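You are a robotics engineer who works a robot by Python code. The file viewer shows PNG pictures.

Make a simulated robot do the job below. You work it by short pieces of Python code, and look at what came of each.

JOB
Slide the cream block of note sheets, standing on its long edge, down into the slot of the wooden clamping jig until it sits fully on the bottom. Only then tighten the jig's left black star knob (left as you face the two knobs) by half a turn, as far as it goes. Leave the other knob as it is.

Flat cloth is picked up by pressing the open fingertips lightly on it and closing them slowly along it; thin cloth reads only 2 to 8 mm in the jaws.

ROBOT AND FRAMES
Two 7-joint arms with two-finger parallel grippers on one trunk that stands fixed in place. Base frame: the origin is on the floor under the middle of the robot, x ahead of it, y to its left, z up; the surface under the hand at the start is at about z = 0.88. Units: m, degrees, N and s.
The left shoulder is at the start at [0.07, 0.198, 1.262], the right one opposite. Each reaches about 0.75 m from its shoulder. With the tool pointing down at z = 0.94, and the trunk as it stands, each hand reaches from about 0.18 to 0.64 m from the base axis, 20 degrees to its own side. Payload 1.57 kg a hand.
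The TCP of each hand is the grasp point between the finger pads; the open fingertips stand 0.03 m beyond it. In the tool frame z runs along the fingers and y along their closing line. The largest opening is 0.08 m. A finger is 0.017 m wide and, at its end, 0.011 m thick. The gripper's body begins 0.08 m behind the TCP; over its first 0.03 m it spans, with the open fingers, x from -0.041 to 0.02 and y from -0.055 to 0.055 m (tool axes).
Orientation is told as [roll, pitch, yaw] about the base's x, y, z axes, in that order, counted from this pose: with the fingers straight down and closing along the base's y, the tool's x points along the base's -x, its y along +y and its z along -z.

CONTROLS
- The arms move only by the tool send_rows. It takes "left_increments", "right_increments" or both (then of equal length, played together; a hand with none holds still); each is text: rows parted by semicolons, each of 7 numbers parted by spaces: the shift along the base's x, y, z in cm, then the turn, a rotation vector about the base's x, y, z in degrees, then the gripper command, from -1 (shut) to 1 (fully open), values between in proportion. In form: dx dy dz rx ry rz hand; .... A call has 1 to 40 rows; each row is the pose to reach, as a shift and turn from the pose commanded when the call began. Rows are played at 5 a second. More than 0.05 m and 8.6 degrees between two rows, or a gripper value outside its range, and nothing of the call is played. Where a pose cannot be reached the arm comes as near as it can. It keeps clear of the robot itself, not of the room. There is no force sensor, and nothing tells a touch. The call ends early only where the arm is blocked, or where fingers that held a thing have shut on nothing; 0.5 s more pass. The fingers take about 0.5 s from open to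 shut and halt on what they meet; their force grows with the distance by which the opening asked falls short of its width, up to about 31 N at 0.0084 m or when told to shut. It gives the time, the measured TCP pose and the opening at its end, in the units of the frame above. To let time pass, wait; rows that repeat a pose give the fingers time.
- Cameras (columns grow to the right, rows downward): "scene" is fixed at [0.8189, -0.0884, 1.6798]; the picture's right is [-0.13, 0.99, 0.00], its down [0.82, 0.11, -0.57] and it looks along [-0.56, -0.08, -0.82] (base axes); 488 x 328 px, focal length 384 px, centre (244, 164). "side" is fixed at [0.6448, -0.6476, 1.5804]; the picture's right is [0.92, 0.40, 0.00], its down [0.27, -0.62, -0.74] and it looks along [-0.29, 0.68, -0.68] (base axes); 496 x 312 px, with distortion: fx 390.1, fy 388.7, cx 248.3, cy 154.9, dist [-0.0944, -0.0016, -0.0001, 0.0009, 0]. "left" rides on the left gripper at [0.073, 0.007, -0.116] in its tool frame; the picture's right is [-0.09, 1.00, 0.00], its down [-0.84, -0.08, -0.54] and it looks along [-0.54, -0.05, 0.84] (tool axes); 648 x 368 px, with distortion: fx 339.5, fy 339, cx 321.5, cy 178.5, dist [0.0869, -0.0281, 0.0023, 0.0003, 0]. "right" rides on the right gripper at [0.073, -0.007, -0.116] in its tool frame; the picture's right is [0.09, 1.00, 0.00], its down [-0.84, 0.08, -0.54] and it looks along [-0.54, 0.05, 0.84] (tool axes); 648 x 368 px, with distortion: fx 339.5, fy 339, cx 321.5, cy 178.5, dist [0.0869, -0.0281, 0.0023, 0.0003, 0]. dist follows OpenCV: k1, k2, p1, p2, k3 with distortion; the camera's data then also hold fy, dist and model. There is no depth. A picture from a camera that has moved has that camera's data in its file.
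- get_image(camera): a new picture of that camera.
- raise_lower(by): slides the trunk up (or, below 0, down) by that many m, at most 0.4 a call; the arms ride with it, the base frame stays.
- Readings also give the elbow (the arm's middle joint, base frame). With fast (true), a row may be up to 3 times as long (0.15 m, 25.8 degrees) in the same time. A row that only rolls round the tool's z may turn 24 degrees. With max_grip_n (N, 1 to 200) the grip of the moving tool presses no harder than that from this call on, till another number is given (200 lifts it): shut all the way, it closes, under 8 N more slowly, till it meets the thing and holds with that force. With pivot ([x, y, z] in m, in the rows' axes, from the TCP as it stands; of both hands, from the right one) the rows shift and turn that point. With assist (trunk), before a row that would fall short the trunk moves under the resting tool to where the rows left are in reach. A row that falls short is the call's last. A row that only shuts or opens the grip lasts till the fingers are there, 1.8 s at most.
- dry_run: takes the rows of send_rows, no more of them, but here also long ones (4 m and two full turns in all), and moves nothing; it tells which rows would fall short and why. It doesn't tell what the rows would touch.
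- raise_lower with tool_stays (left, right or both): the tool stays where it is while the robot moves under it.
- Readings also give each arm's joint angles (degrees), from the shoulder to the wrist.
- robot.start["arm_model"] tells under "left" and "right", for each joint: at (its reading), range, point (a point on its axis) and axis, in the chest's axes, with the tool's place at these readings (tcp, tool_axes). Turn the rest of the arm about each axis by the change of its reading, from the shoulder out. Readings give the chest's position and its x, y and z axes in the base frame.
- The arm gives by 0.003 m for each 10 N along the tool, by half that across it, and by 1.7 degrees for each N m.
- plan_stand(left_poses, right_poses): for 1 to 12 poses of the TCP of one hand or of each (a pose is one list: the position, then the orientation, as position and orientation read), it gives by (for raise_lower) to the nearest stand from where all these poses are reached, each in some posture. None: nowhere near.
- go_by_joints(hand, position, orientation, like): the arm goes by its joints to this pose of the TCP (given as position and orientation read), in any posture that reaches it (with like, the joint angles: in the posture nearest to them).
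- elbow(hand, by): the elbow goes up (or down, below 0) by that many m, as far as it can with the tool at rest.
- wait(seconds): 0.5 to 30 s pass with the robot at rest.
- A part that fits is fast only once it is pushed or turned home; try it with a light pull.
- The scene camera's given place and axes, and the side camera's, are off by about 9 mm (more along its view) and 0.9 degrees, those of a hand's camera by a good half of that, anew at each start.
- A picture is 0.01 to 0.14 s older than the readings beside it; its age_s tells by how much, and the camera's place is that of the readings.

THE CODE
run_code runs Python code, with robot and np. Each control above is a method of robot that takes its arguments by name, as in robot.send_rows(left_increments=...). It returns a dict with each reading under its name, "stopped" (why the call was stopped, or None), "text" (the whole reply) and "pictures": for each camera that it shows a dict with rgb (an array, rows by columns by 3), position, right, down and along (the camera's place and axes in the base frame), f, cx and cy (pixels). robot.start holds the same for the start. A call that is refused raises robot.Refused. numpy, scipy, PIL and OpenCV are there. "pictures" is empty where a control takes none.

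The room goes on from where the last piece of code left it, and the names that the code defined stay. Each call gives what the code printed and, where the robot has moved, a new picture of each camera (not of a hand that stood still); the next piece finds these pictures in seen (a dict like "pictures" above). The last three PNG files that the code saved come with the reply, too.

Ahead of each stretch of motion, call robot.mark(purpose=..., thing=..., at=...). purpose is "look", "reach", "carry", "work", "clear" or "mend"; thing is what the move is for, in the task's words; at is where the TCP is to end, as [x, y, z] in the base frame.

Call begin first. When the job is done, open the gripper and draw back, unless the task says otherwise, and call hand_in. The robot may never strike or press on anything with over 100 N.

Request:
begin()

```text
The code runs in /workdir/runs/start0.
clock: 0.0
left_position: [0.3904, 0.0191, 1.0874]
left_orientation: [0.1, 0.0, 0.1]
left_grip_width: 0.0798
left_joint angles: [87.9, 30.5, -80.9, 119.8, 92.4, -97.9, 89.3]
left_elbow: [0.2991, 0.3005, 1.2547]
right_position: [0.3191, -0.3184, 1.1748]
right_orientation: [-0.1, 0.0, 0.0]
right_grip_width: 0.0799
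right_joint angles: [28.3, 108.1, -13.6, 113.9, -68.9, 97.5, -161.3]
right_elbow: [0.061, -0.4361, 1.3365]
trunk travel left (down, up): [-0.835, 0.105]
chest position: [0.0025, -0.0006, 1.2618]
chest axes: [[1.0, 0.0, -0.002], [0.0, 1.0, 0.001], [0.002, -0.001, 1.0]]
at 0 s; pictures: scene, right, left, side
```

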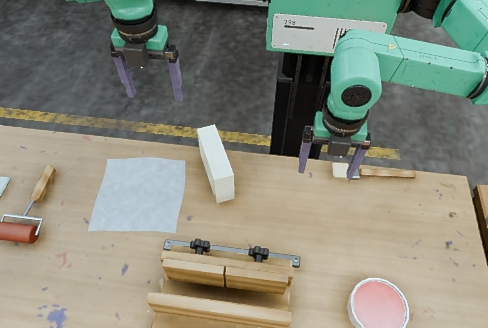

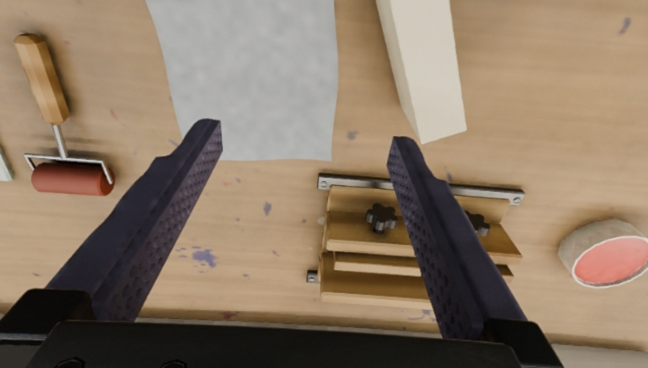

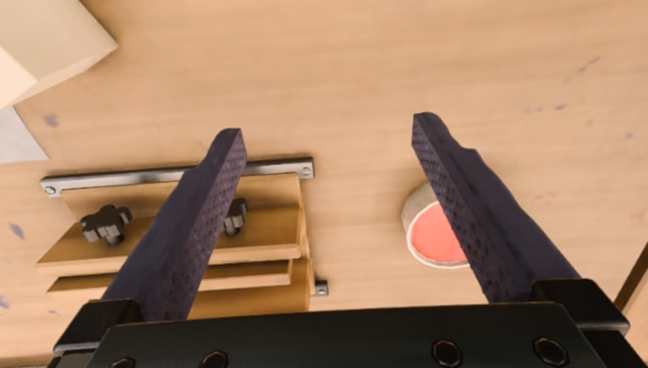

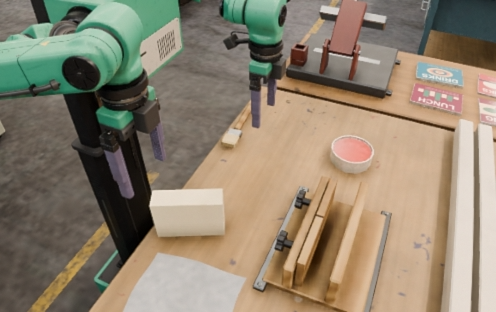

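```python
import cv2, json
from PIL import Image
P = robot.start['pictures']
for k,p in P.items():
    print(k, {a:(b if a!='rgb' else b.shape) for a,b in p.items()})
print(robot.start['arm_model'])
def crop(p,x0,y0,x1,y1,s,name,grid=10):
    im=p['rgb'][y0:y1,x0:x1]
    im=cv2.resize(im,None,fx=s,fy=s,interpolation=cv2.INTER_CUBIC).copy()
    if grid:
        for x in range((x0+grid-1)//grid*grid,x1,grid):
            X=int((x-x0+0.5)*s)
            cv2.line(im,(X,0),(X,6),(255,255,0),1)
            if x%(2*grid)==0: cv2.putText(im,str(x),(X-12,18),cv2.FONT_HERSHEY_SIMPLEX,0.4,(255,255,0),1)
        for y in range((y0+grid-1)//grid*grid,y1,grid):
            Y=int((y-y0+0.5)*s)
            cv2.line(im,(0,Y),(6,Y),(255,255,0),1)
            if y%(2*grid)==0: cv2.putText(im,str(y),(8,Y+4),cv2.FONT_HERSHEY_SIMPLEX,0.4,(255,255,0),1)
    Image.fromarray(im).save(name)
crop(P['scene'],130,215,320,328,6,'a.png')
crop(P['side'],235,160,405,312,6,'b.png')
crop(P['right'],290,150,540,320,5,'c.png')
```

```text
scene {'position': array([ 0.8189, -0.0884,  1.6798]), 'right': array([-0.1327,  0.9912,  0.    ]), 'down': array([ 0.8162,  0.1093, -0.5674]), 'along': array([-0.5624, -0.0753, -0.8234]), 'f': 384.0, 'cx': 244.0, 'cy': 164.0, 'age_s': 0.051, 'rgb': (328, 488, 3)}
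right {'position': array([ 0.2466, -0.3262,  1.2896]), 'right': array([-0.0923,  0.9957,  0.0018]), 'down': array([0.8372, 0.0766, 0.5415]), 'along': array([ 0.539 ,  0.0515, -0.8407]), 'f': 339.5, 'cx': 321.5, 'cy': 178.5, 'fy': 339.0, 'dist': array([ 0.0869, -0.0281,  0.0023,  0.0003,  0.    ]), 'model': 'radial', 'age_s': 0.023, 'rgb': (368, 648, 3)}
left {'position': array([0.3165, 0.0261, 1.2029]), 'right': array([0.0922, 0.9958, 0.003 ]), 'down': array([ 0.8375, -0.0792,  0.5406]), 'along': array([ 0.5385, -0.0473, -0.8413]), 'f': 339.5, 'cx': 321.5, 'cy': 178.5, 'fy': 339.0, 'dist': array([ 0.0869, -0.0281,  0.0023,  0.0003,  0.    ]), 'model': 'radial', 'age_s': 0.051, 'rgb': (368, 648, 3)}
side {'position': array([ 0.6448, -0.6476,  1.5804]), 'right': array([0.9179, 0.3968, 0.    ]), 'down': array([ 0.2681, -0.6201, -0.7373]), 'along': array([-0.2925,  0.6767, -0.6756]), 'f': 390.1, 'cx': 248.3, 'cy': 154.9, 'fy': 388.7, 'dist': array([-0.0944, -0.0016, -0.0001,  0.0009,  0.    ]), 'model': 'radial', 'age_s': 0.039, 'rgb': (312, 496, 3)}
{'left': {'at': [87.88, 30.48, -80.86, 119.79, 92.38, -97.89, 89.33], 'range': [[-66.0, 170.0], [-23.0, 147.0], [-147.0, 147.0], [2.0, 144.0], [-164.0, 164.0], [-115.0, 115.0], [-172.0, 172.0]], 'point': [[0.0674, 0.1348, 0.0003], [0.0674, 0.1996, 0.0002], [0.132, 0.2377, -0.0021], [0.2967, 0.3027, -0.0035], [0.3254, 0.2128, 0.0104], [0.385, 0.0215, 0.0374], [0.3852, 0.0214, -0.0176]], 'axis': [[0.0, -1.0, 0.001], [0.035, 0.001, 0.9994], [-0.8613, -0.5072, 0.0307], [0.046, -0.1379, -0.9894], [-0.0112, 0.9903, -0.1385], [-0.9999, -0.0117, -0.0029], [-0.0029, 0.0012, 1.0]], 'slides': [False, False, False, False, False, False, False], 'tcp': [0.3856, 0.0212, -0.1726], 'tool_axes': [[-1.0, -0.0001, -0.0029], [-0.0001, 1.0, -0.0012],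 [0.0029, -0.0012, -1.0]]}, 'right': {'at': [28.34, 108.1, -13.55, 113.9, -68.9, 97.49, -161.3], 'range': [[-66.0, 170.0], [-23.0, 147.0], [-147.0, 147.0], [2.0, 144.0], [-164.0, 164.0], [-115.0, 115.0], [-172.0, 172.0]], 'point': [[0.0674, -0.1322, 0.0006], [0.0674, -0.1971, 0.0006], [0.0563, -0.2683, 0.0212], [0.0571, -0.4365, 0.0766], [0.1498, -0.4324, 0.0987], [0.3133, -0.3162, 0.1245], [0.3135, -0.3163, 0.0695]], 'axis': [[0.0, -1.0, 0.001], [-0.8792, -0.0005, -0.4765], [-0.1481, -0.9502, 0.2742], [-0.2343, 0.303, 0.9237], [0.9384, 0.3186, 0.1335], [-0.3211, 0.947, -0.0023], [0.0038, -0.0012, -1.0]], 'slides': [False, False, False, False, False, False, False], 'tcp': [0.3141, -0.3165, -0.0855], 'tool_axes': [[-1.0, -0.0007, -0.0038], [-0.0007, 1.0, -0.0012], [0.0038, -0.0012, -1.0]]}}
at 0 s; pictures: a.png, b.png, c.png
```

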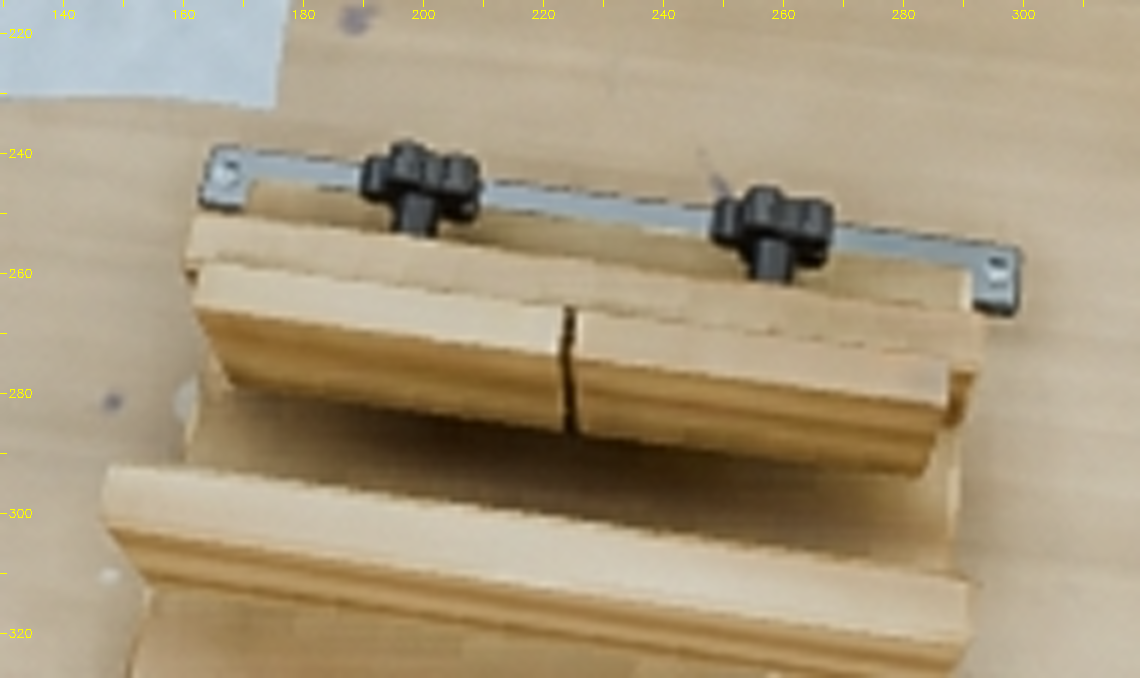

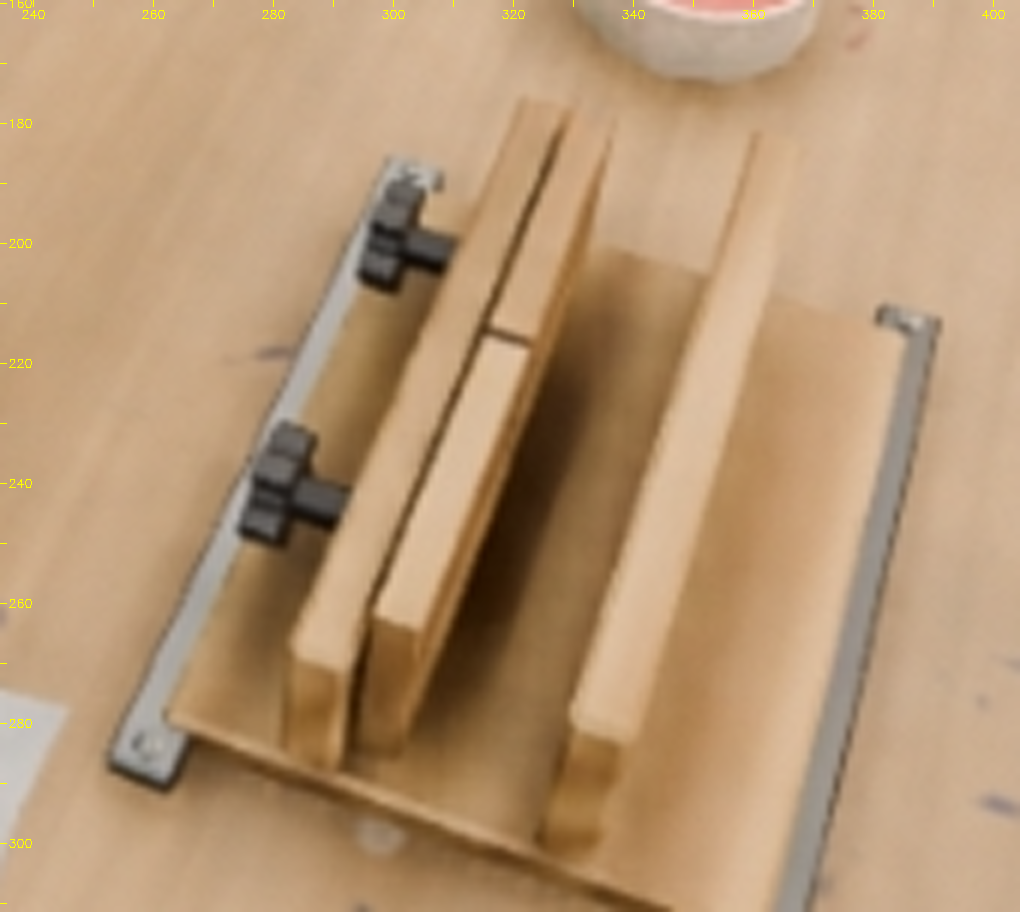

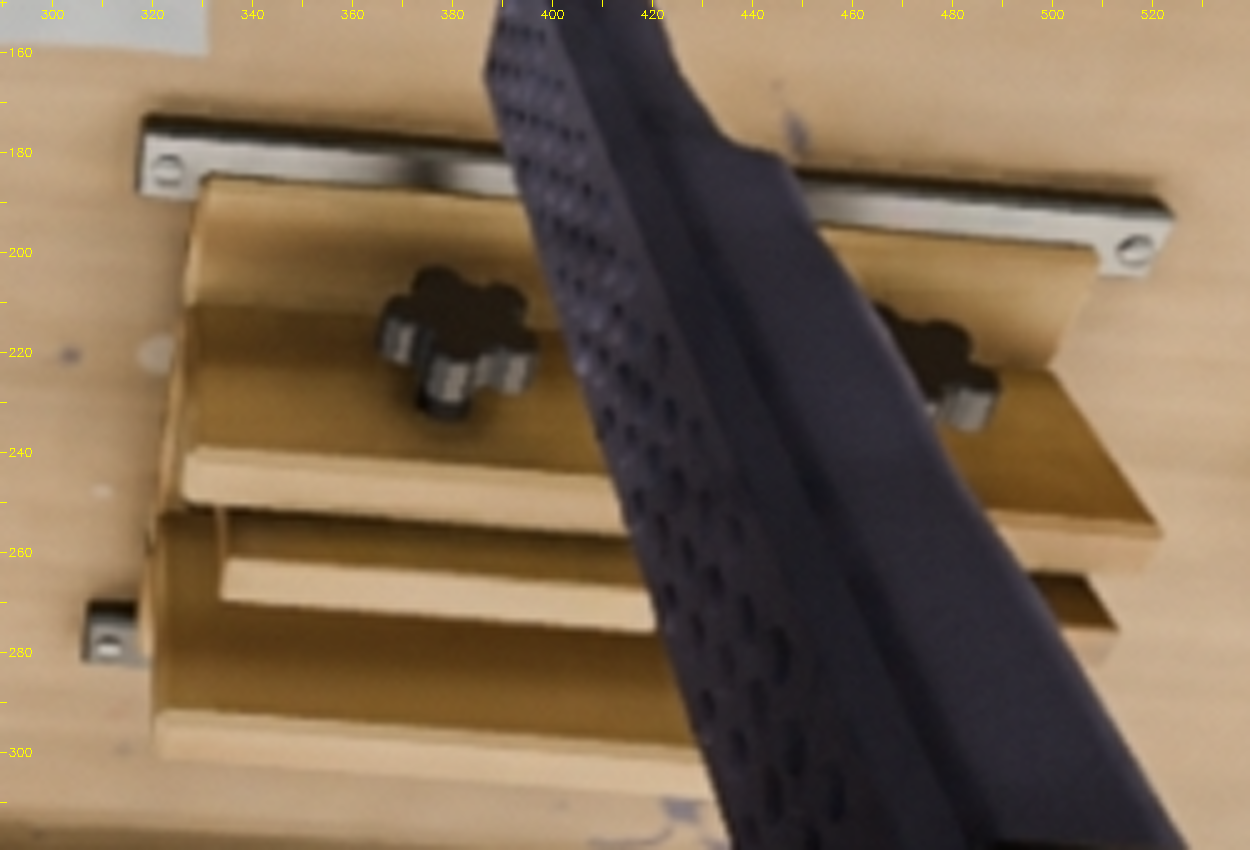

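```python
crop(P['left'],20,140,350,330,4,'a.png')
crop(P['scene'],180,110,260,215,9,'b.png')
crop(P['side'],135,175,240,250,10,'c.png')
```

```text
at 0 s; pictures: a.png, b.png, c.png
```

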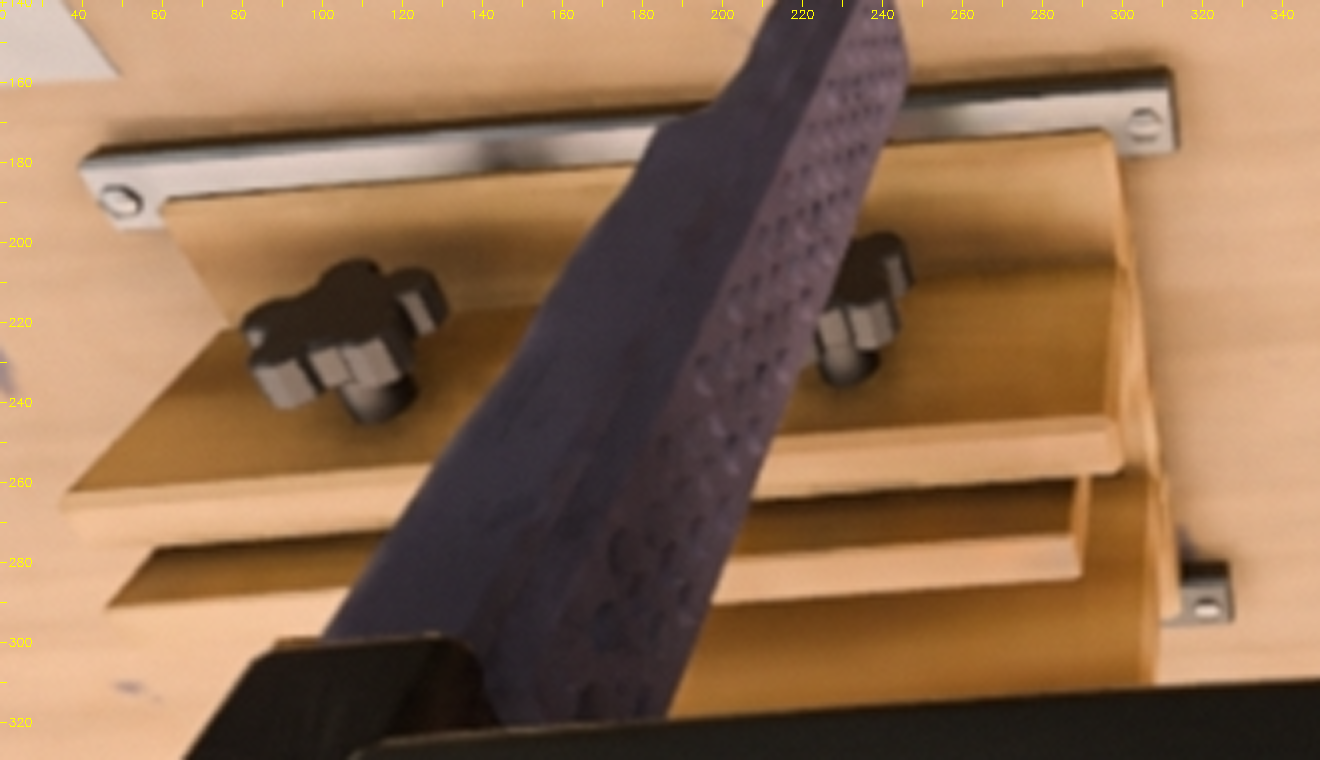

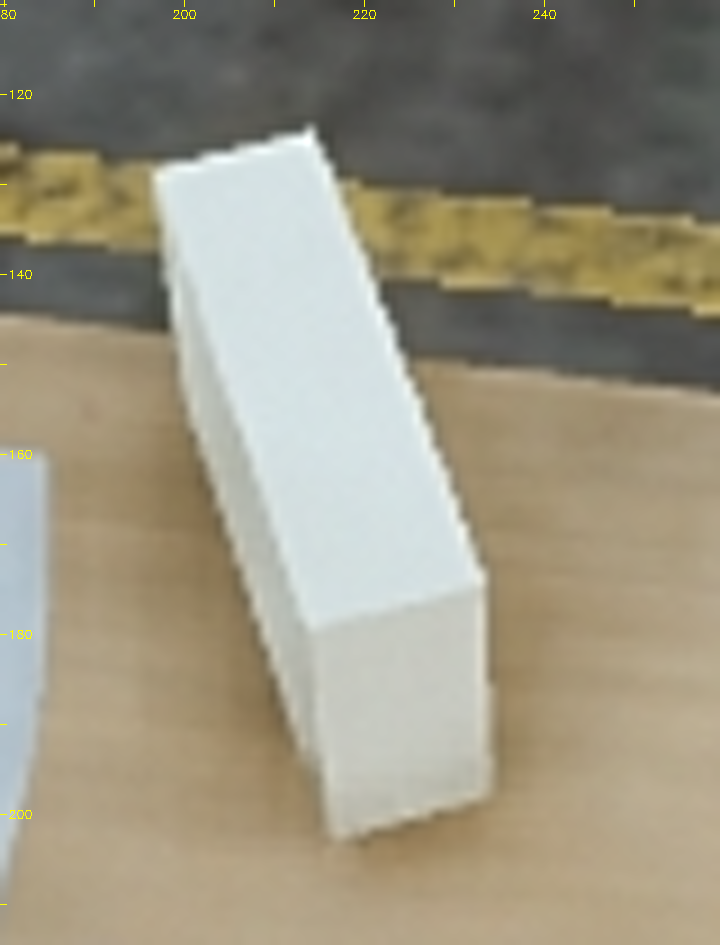

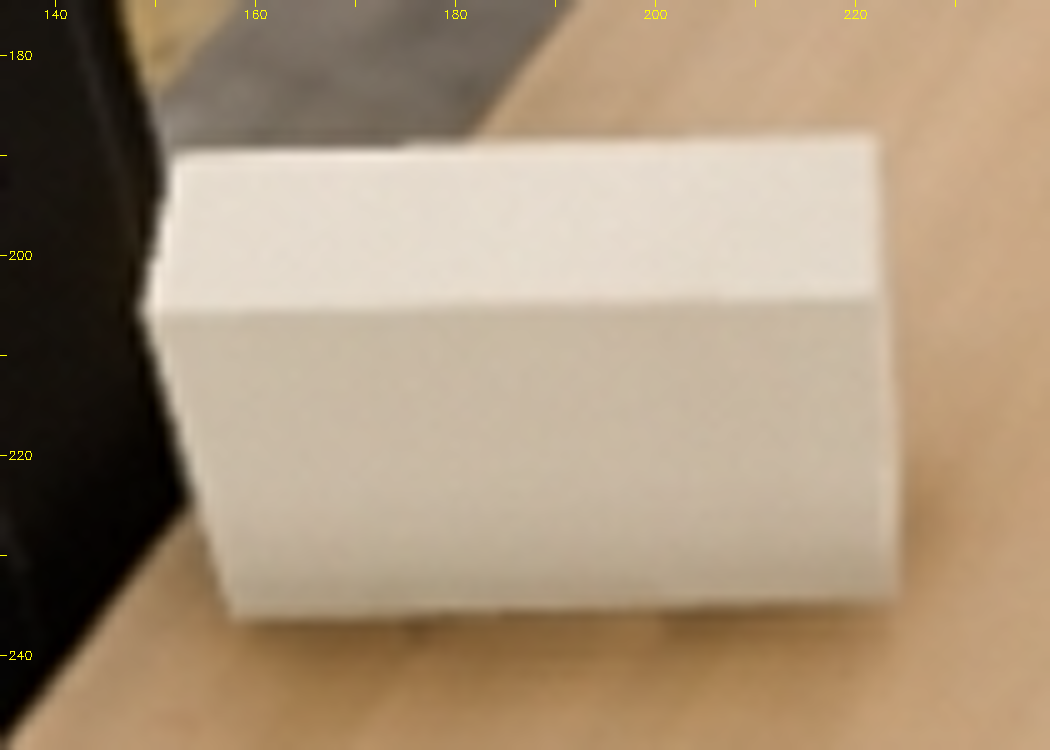

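```python
crop(P['left'],0,0,160,180,5,'a.png')
crop(P['right'],350,0,490,160,6,'b.png')
crop(P['scene'],0,0,488,328,3,'c.png',20)
```

```text
at 0 s; pictures: a.png, b.png, c.png
```

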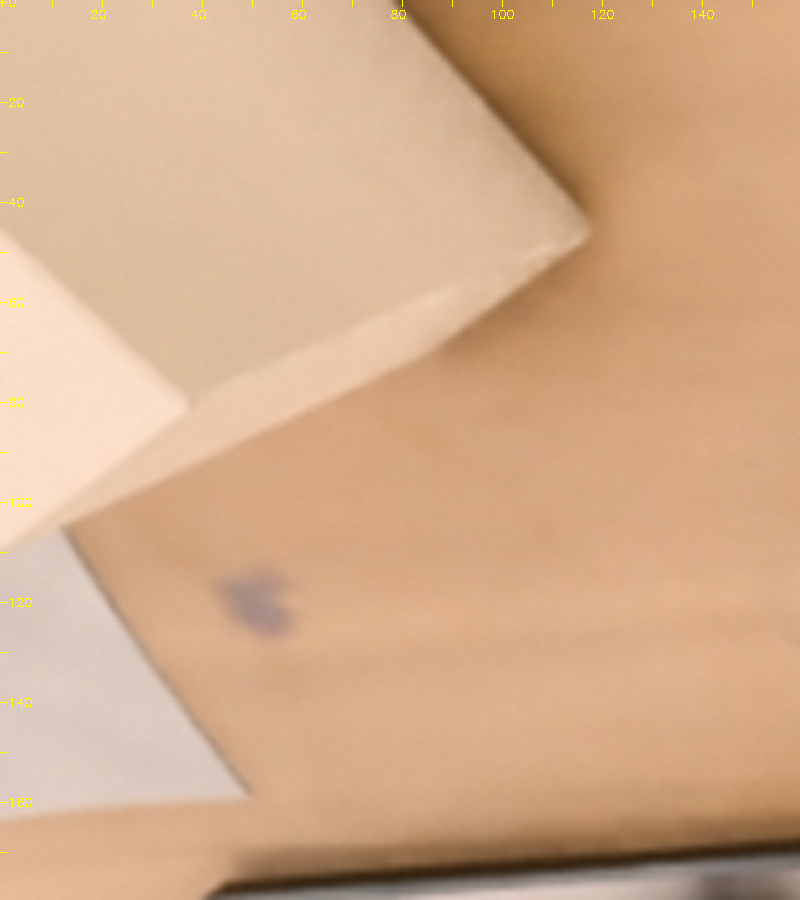

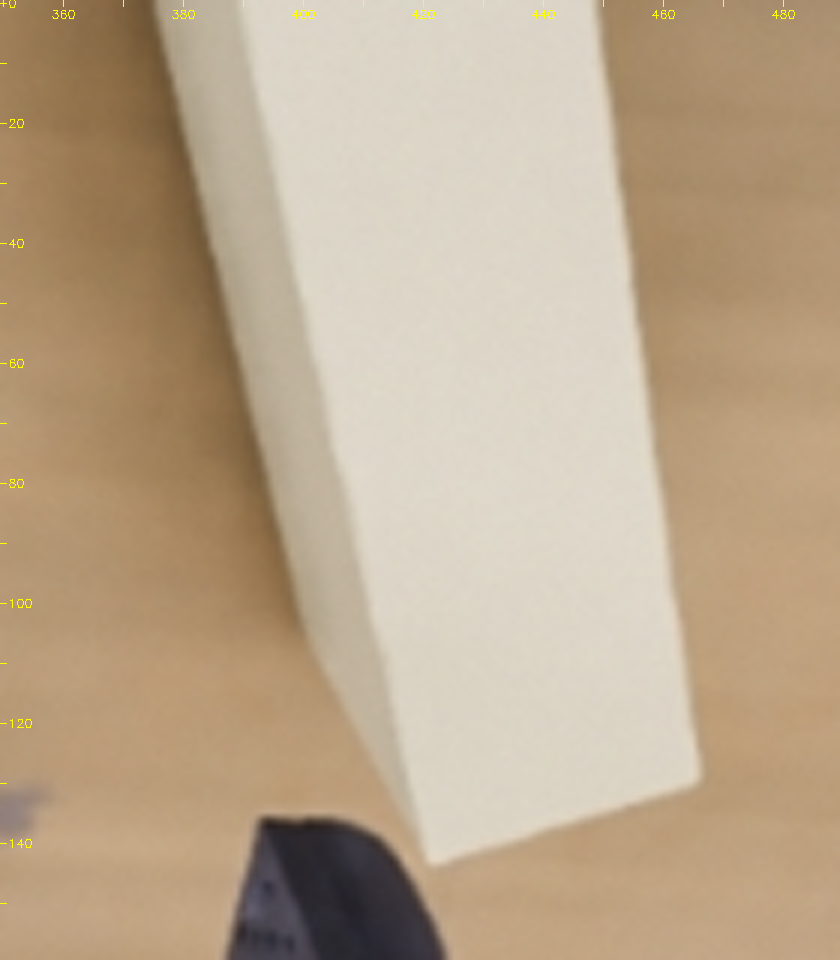

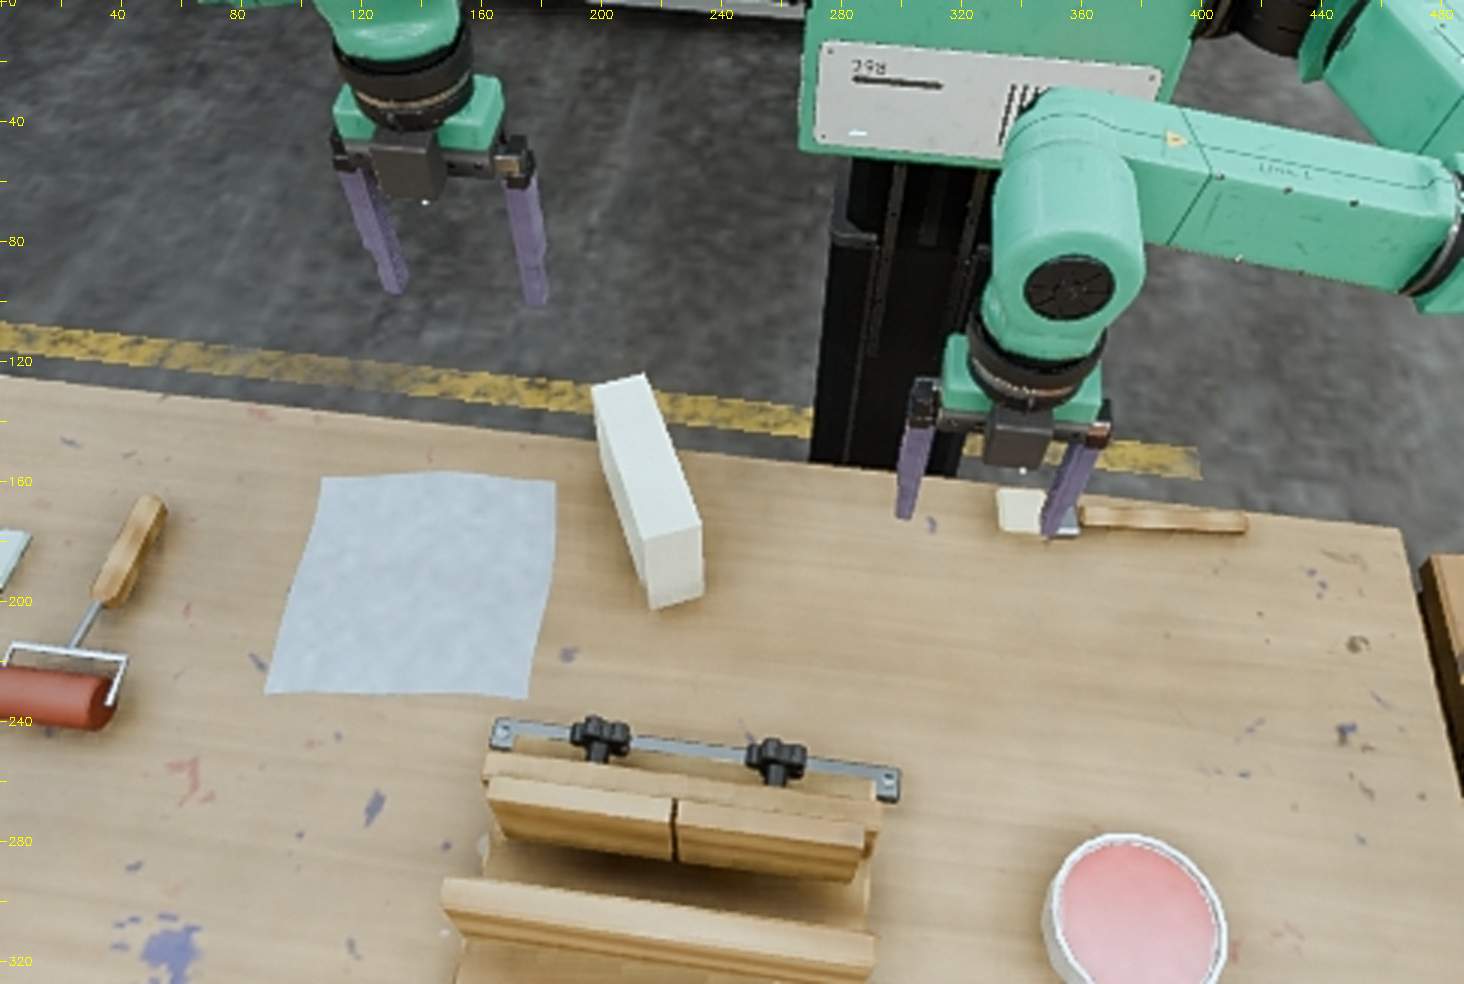

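```python
from scipy.spatial.transform import Rotation as Rot
from scipy.optimize import least_squares
np.set_printoptions(precision=4,suppress=True)
def camR(p):
    M=np.array([p['right'],p['down'],p['along']]).T
    u,s,vt=np.linalg.svd(M); return u@vt
def proj(p,X,d=np.zeros(6)):
    R=camR(p); c=np.array(p['position'])+R@d[:3]; R=R@Rot.from_rotvec(d[3:]).as_matrix()
    q=(np.atleast_2d(X)-c)@R
    x=q[:,0]/q[:,2]; y=q[:,1]/q[:,2]
    k=p.get('dist',np.zeros(5)); r2=x*x+y*y
    rad=1+k[0]*r2+k[1]*r2*r2+k[4]*r2**3
    xd=x*rad+2*k[2]*x*y+k[3]*(r2+2*x*x); yd=y*rad+k[2]*(r2+2*y*y)+2*k[3]*x*y
    return np.stack([p['f']*xd+p['cx']-0.5,p.get('fy',p['f'])*yd+p['cy']-0.5],1).squeeze()
obs=[]
def add(cam,x0,y0,s,**kw):
    for n,(X,Y) in kw.items(): obs.append((cam,n,np.array([x0+X/s-0.5,y0+Y/s-0.5])))
PICS={k:P[k] for k in P}; CAMOF={k:k for k in P}
add('scene',130,215,6,S1=(226,175),S2=(997,270),Ffm=(183,268),Fnp=(984,313),Ffp=(978,372),Pnm=(203,263),Pfm=(193,305),Pnp=(950,360),Pfp=(949,405),Gn=(570,307),Gf=(566,355),Bnm=(108,465),Bfm=(100,521),Bnp=(968,578),Bfp=(968,645),cloth=(275,107),spot=(355,18),spot2=(113,402),wsp=(110,575))
add('scene',180,110,9,A=(154,173),B=(314,126),C=(486,578),D=(312,628),C0=(492,795),D0=(331,842))
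add('side',235,160,6,S1=(147,746),S2=(412,176),S4=(908,320),Fnm=(291,655),Ffm=(345,668),Fnp=(522,98),Ffp=(570,106),Pnm=(376,618),Pfm=(419,627),Pnp=(574,110),Pfp=(614,118),Gn=(484,331),Gf=(530,342),Bnm=(573,725),Bfm=(632,740),Bnp=(755,132),Bfp=(802,142),cloth=(68,708))
add('side',135,175,10,A=(143,313),B=(170,153),C=(876,134),D=(886,297),A0=(232,620),D0=(897,600))
add('right',290,150,5,S1=(167,171),S2=(1135,250),Fnm=(185,447),Ffm=(182,500),Fnp=(1162,535),Ffp=(1142,575),Pnm=(225,558),Pfm=(220,599),Pnp=(1120,630),Bnm=(157,711),Bfm=(155,755),cloth=(207,56),spot2=(69,355),wsp=(102,491))
add('right',350,0,6,D=(430,865),C=(702,778),D0=(304,635))
add('left',20,140,4,S1=(121,201),S2=(1144,124),S4=(1207,605),Fnm=(62,493),Fnp=(1112,428),Ffp=(1122,472),Pnm=(105,607),Pnp=(1075,535),Pfp=(1080,577),cloth=(122,76))
add('left',0,0,5,C=(190,405),C0=(594,233),D0=(440,347),spot=(255,603))
cams=['scene','side','left','right']
def BA(fixed={}):
    from collections import Counter
    cnt=Counter(n for c,n,u in obs)
    names=[n for n in cnt if cnt[n]>1 and n not in fixed]
    def res(v):
        D={c:v[6*i:6*i+6] for i,c in enumerate(cams)}
        X={n:v[24+3*i:27+3*i] for i,n in enumerate(names)}; X.update(fixed)
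        r=[]
        for c,n,u in obs:
            if n in X: r+=list((proj(PICS[c],X[n],D[CAMOF[c]])-u)/0.6)
        for c in cams:
            s=1 if c in('scene','side') else 0.55
            r+=list(D[c][:3]/(np.array([.004,.004,.007])*s))+list(D[c][3:]/(np.radians(0.52)*s))
        return np.array(r)
    v0=np.r_[np.zeros(24),np.tile([0.45,-0.18,0.92],len(names))]
    s=least_squares(res,v0,loss='soft_l1',f_scale=2,x_scale=0.01)
    D={c:s.x[6*i:6*i+6] for i,c in enumerate(cams)}
    X={n:s.x[24+3*i:27+3*i] for i,n in enumerate(names)}; X.update(fixed)
    return D,X,s
D,X,s=BA()
for c in cams: print(c,D[c][:3]*1000,np.degrees(D[c][3:]))
for n in X: print(n,X[n],[ (c,np.round(proj(PICS[c],X[n],D[CAMOF[c]])-u,1).tolist()) for c,m,u in obs if m==n])
crop(P['scene'],100,40,200,115,9,'a.png')
crop(P['scene'],285,110,385,190,9,'b.png')
crop(P['side'],90,50,300,210,5,'c.png')
```

```text
scene [1.0871 1.3211 0.6519] [-0.1387  0.3657  0.1295]
side [ -1.2367   3.4853 -15.7935] [ 0.2828 -0.0862  0.1897]
left [-2.2861  1.3021  1.0258] [-0.2904 -0.0955 -0.3262]
right [ 5.147  -1.0975 -1.7609] [ 0.1167  0.1851 -0.1038]
S1 [ 0.512  -0.292   0.8855] [('scene', [0.0, -0.2]), ('side', [0.2, -0.3]), ('right', [-0.4, -0.1]), ('left', [0.2, 0.0])]
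S2 [ 0.5126 -0.011   0.8849] [('scene', [-0.1, 0.3]), ('side', [-0.6, -0.6]), ('right', [-0.3, -0.2]), ('left', [0.2, 0.3])]
Ffm [ 0.5718 -0.2813  0.9548] [('scene', [-0.5, -0.4]), ('side', [0.3, 0.3]), ('right', [0.5, -0.1])]
Fnp [ 0.5556 -0.0215  0.9564] [('scene', [-0.2, 0.5]), ('side', [0.5, -0.4]), ('right', [0.4, 0.0]), ('left', [-0.4, -0.3])]
Ffp [ 0.5725 -0.0206  0.9552] [('scene', [0.7, -0.5]), ('side', [-0.3, 0.4]), ('right', [-0.4, 0.4]), ('left', [0.1, -0.0])]
Pnm [ 0.5758 -0.2704  0.971 ] [('scene', [-0.3, 0.1]), ('side', [-0.1, -0.2]), ('right', [0.0, -0.1]), ('left', [0.1, 0.0])]
Pfm [ 0.5896 -0.2699  0.9724] [('scene', [-0.2, -0.2]), ('side', [0.1, 0.2]), ('right', [0.3, -0.0])]
Pnp [ 0.5766 -0.0323  0.9708] [('scene', [-0.0, 0.2]), ('side', [0.5, -1.1]), ('right', [-0.1, -0.2]), ('left', [-0.2, -0.2])]
Pfp [ 0.591  -0.0327  0.9715] [('scene', [-0.5, 0.2]), ('side', [0.2, -0.8]), ('left', [0.0, -0.2])]
Gn [ 0.5752 -0.1518  0.9727] [('scene', [0.0, -0.1]), ('side', [0.1, 0.0])]
Gf [ 0.5907 -0.1506  0.9731] [('scene', [0.0, -0.0]), ('side', [0.0, 0.0])]
Bnm [ 0.6405 -0.2825  0.9687] [('scene', [0.6, 0.0]), ('side', [-0.3, 0.3]), ('right', [-0.2, 0.3])]
Bfm [ 0.6576 -0.281   0.9698] [('scene', [0.1, 0.2]), ('side', [-0.4, 0.1]), ('right', [0.1, 0.2])]
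Bnp [ 0.641  -0.023   0.9725] [('scene', [0.0, -0.0]), ('side', [0.0, 0.0])]
Bfp [ 0.659  -0.0217  0.9723] [('scene', [0.1, -0.4]), ('side', [0.4, 0.3])]
cloth [ 0.4798 -0.2831  0.8737] [('scene', [-0.1, 0.3]), ('side', [0.3, -0.2]), ('right', [-0.0, -0.1]), ('left', [-0.1, -0.1])]
spot [ 0.438  -0.2612  0.8722] [('scene', [-0.0, -0.0]), ('left', [0.0, 0.0])]
spot2 [ 0.5946 -0.3145  0.8711] [('scene', [0.1, 0.0]), ('right', [-0.1, 0.0])]
wsp [ 0.6516 -0.2996  0.8719] [('scene', [0.2, 0.0]), ('right', [-0.1, 0.0])]
A [ 0.2569 -0.268   0.9773] [('scene', [0.1, -0.4]), ('side', [0.2, 0.2])]
B [ 0.2376 -0.2288  0.9789] [('scene', [0.0, -0.1]), ('side', [0.1, 0.1])]
C [ 0.3727 -0.1636  0.9784] [('scene', [0.0, 0.1]), ('side', [-0.1, -0.0]), ('right', [0.0, -0.0]), ('left', [0.0, 0.0])]
D [ 0.3929 -0.2029  0.9773] [('scene', [-0.1, 0.6]), ('side', [-0.7, -0.2]), ('right', [0.1, 0.1])]
C0 [ 0.3734 -0.1643  0.8743] [('scene', [-0.2, -0.2]), ('left', [0.1, 0.0])]
D0 [ 0.3918 -0.2032  0.8706] [('scene', [0.4, 0.2]), ('side', [0.0, 0.4]), ('right', [0.2, -0.1]), ('left', [-0.2, 0.1])]
S4 [ 0.7147 -0.0112  0.8833] [('side', [-0.7, 0.6]), ('left', [0.3, 0.4])]
Fnm [ 0.5543 -0.2826  0.953 ] [('side', [0.0, 0.3]), ('right', [0.3, -0.2]), ('left', [-0.1, 0.2])]
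at 0 s; pictures: a.png, b.png, c.png
```

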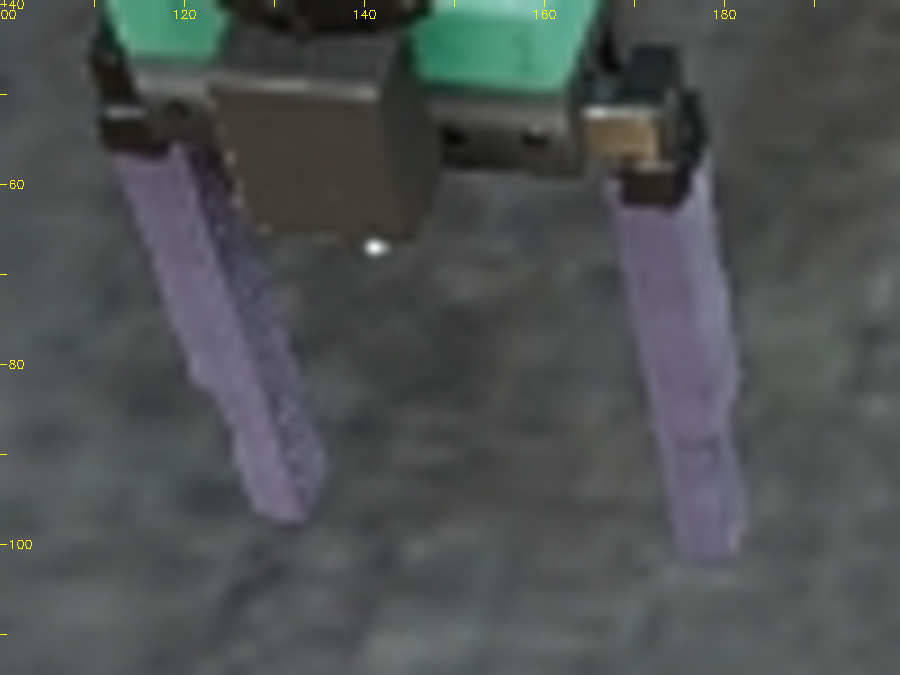

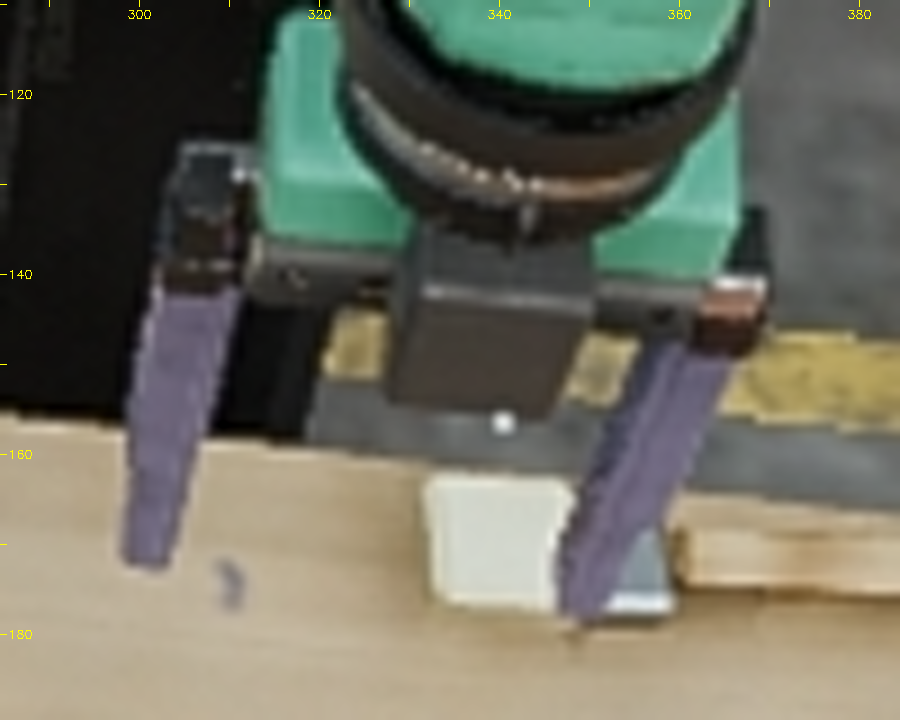

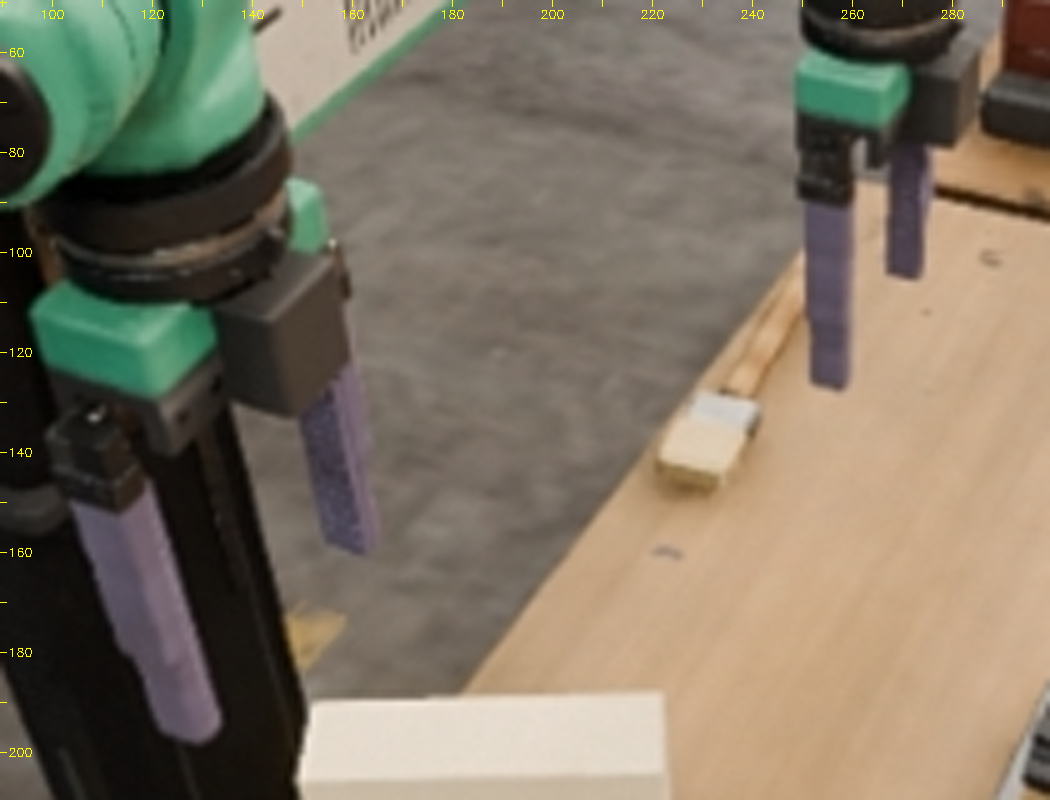

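```python
R0=np.diag([-1.,1,-1])
def toolR(o): return Rot.from_euler('xyz',o,degrees=True).as_matrix()@R0
def oriOf(R): return Rot.from_matrix(R@R0.T).as_euler('xyz',degrees=True)
def boxedges(c,R,h):
    import itertools
    V=[np.array(s) for s in itertools.product([-1,1],repeat=3)]
    return [(c+R@(a*h),c+R@(b*h)) for i,a in enumerate(V) for b in V[i+1:] if np.abs(a-b).sum()==2]
def fingeredges(st,hand):
    p=np.array(st[hand+'_position']);R=toolR(st[hand+'_orientation']);w=st[hand+'_grip_width']
    E=[]
    for sg in(-1,1): E+=boxedges(p+R@np.array([0,sg*(w/2+0.0055),0.015]),R,np.array([0.0085,0.0055,0.015]))
    return E
def over(p,d,E,x0,y0,x1,y1,s,name=None,col=(255,0,0)):
    im=cv2.resize(p['rgb'][y0:y1,x0:x1],None,fx=s,fy=s,interpolation=cv2.INTER_CUBIC).copy()
    for a,b in E:
        pts=proj(p,np.linspace(a,b,8),d); pts=((pts-[x0,y0]+0.5)*s)
        if np.abs(pts).max()<1e5: cv2.polylines(im,[np.round(pts*16).astype(np.int32)],False,col,1,cv2.LINE_AA,4)
    if name: Image.fromarray(im).save(name)
    return im
st=robot.start
print([k for k in st])
E=fingeredges(st,'left')+fingeredges(st,'right')
a=over(P['scene'],D['scene'],E,115,65,195,115,8); b=over(P['scene'],D['scene'],E,290,140,370,190,8)
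c=over(P['side'],D['side'],E,100,140,180,205,8); d=over(P['side'],D['side'],E,225,75,305,140,8)
Image.fromarray(np.vstack([np.hstack([a,b]),np.hstack([c,d])])).save('a.png')
a=over(P['left'],D['left'],E,170,90,500,210,4); b=over(P['right'],D['right'],E,150,90,480,210,4)
Image.fromarray(np.vstack([a,b])).save('b.png')
def gam(im,g=0.55): return (255*(im/255.)**g).astype(np.uint8)
a=over(P['scene'],D['scene'],[],240,238,280,268,14); b=over(P['side'],D['side'],[],282,184,322,214,14)
c=over(P['left'],D['left'],[],200,186,280,246,7); d=over(P['right'],D['right'],[],455,207,495,237,14)
Image.fromarray(gam(np.vstack([np.hstack([a,b]),np.hstack([c,d])]))).save('c.png')
```

```text
['stopped', 'text', 'clock', 'left_position', 'left_orientation', 'left_grip_width', 'left_joint angles', 'left_elbow', 'right_position', 'right_orientation', 'right_grip_width', 'right_joint angles', 'right_elbow', 'trunk travel left (down, up)', 'chest position', 'chest axes', 'pictures', 'arm_model']
at 0 s; pictures: a.png, b.png, c.png
```

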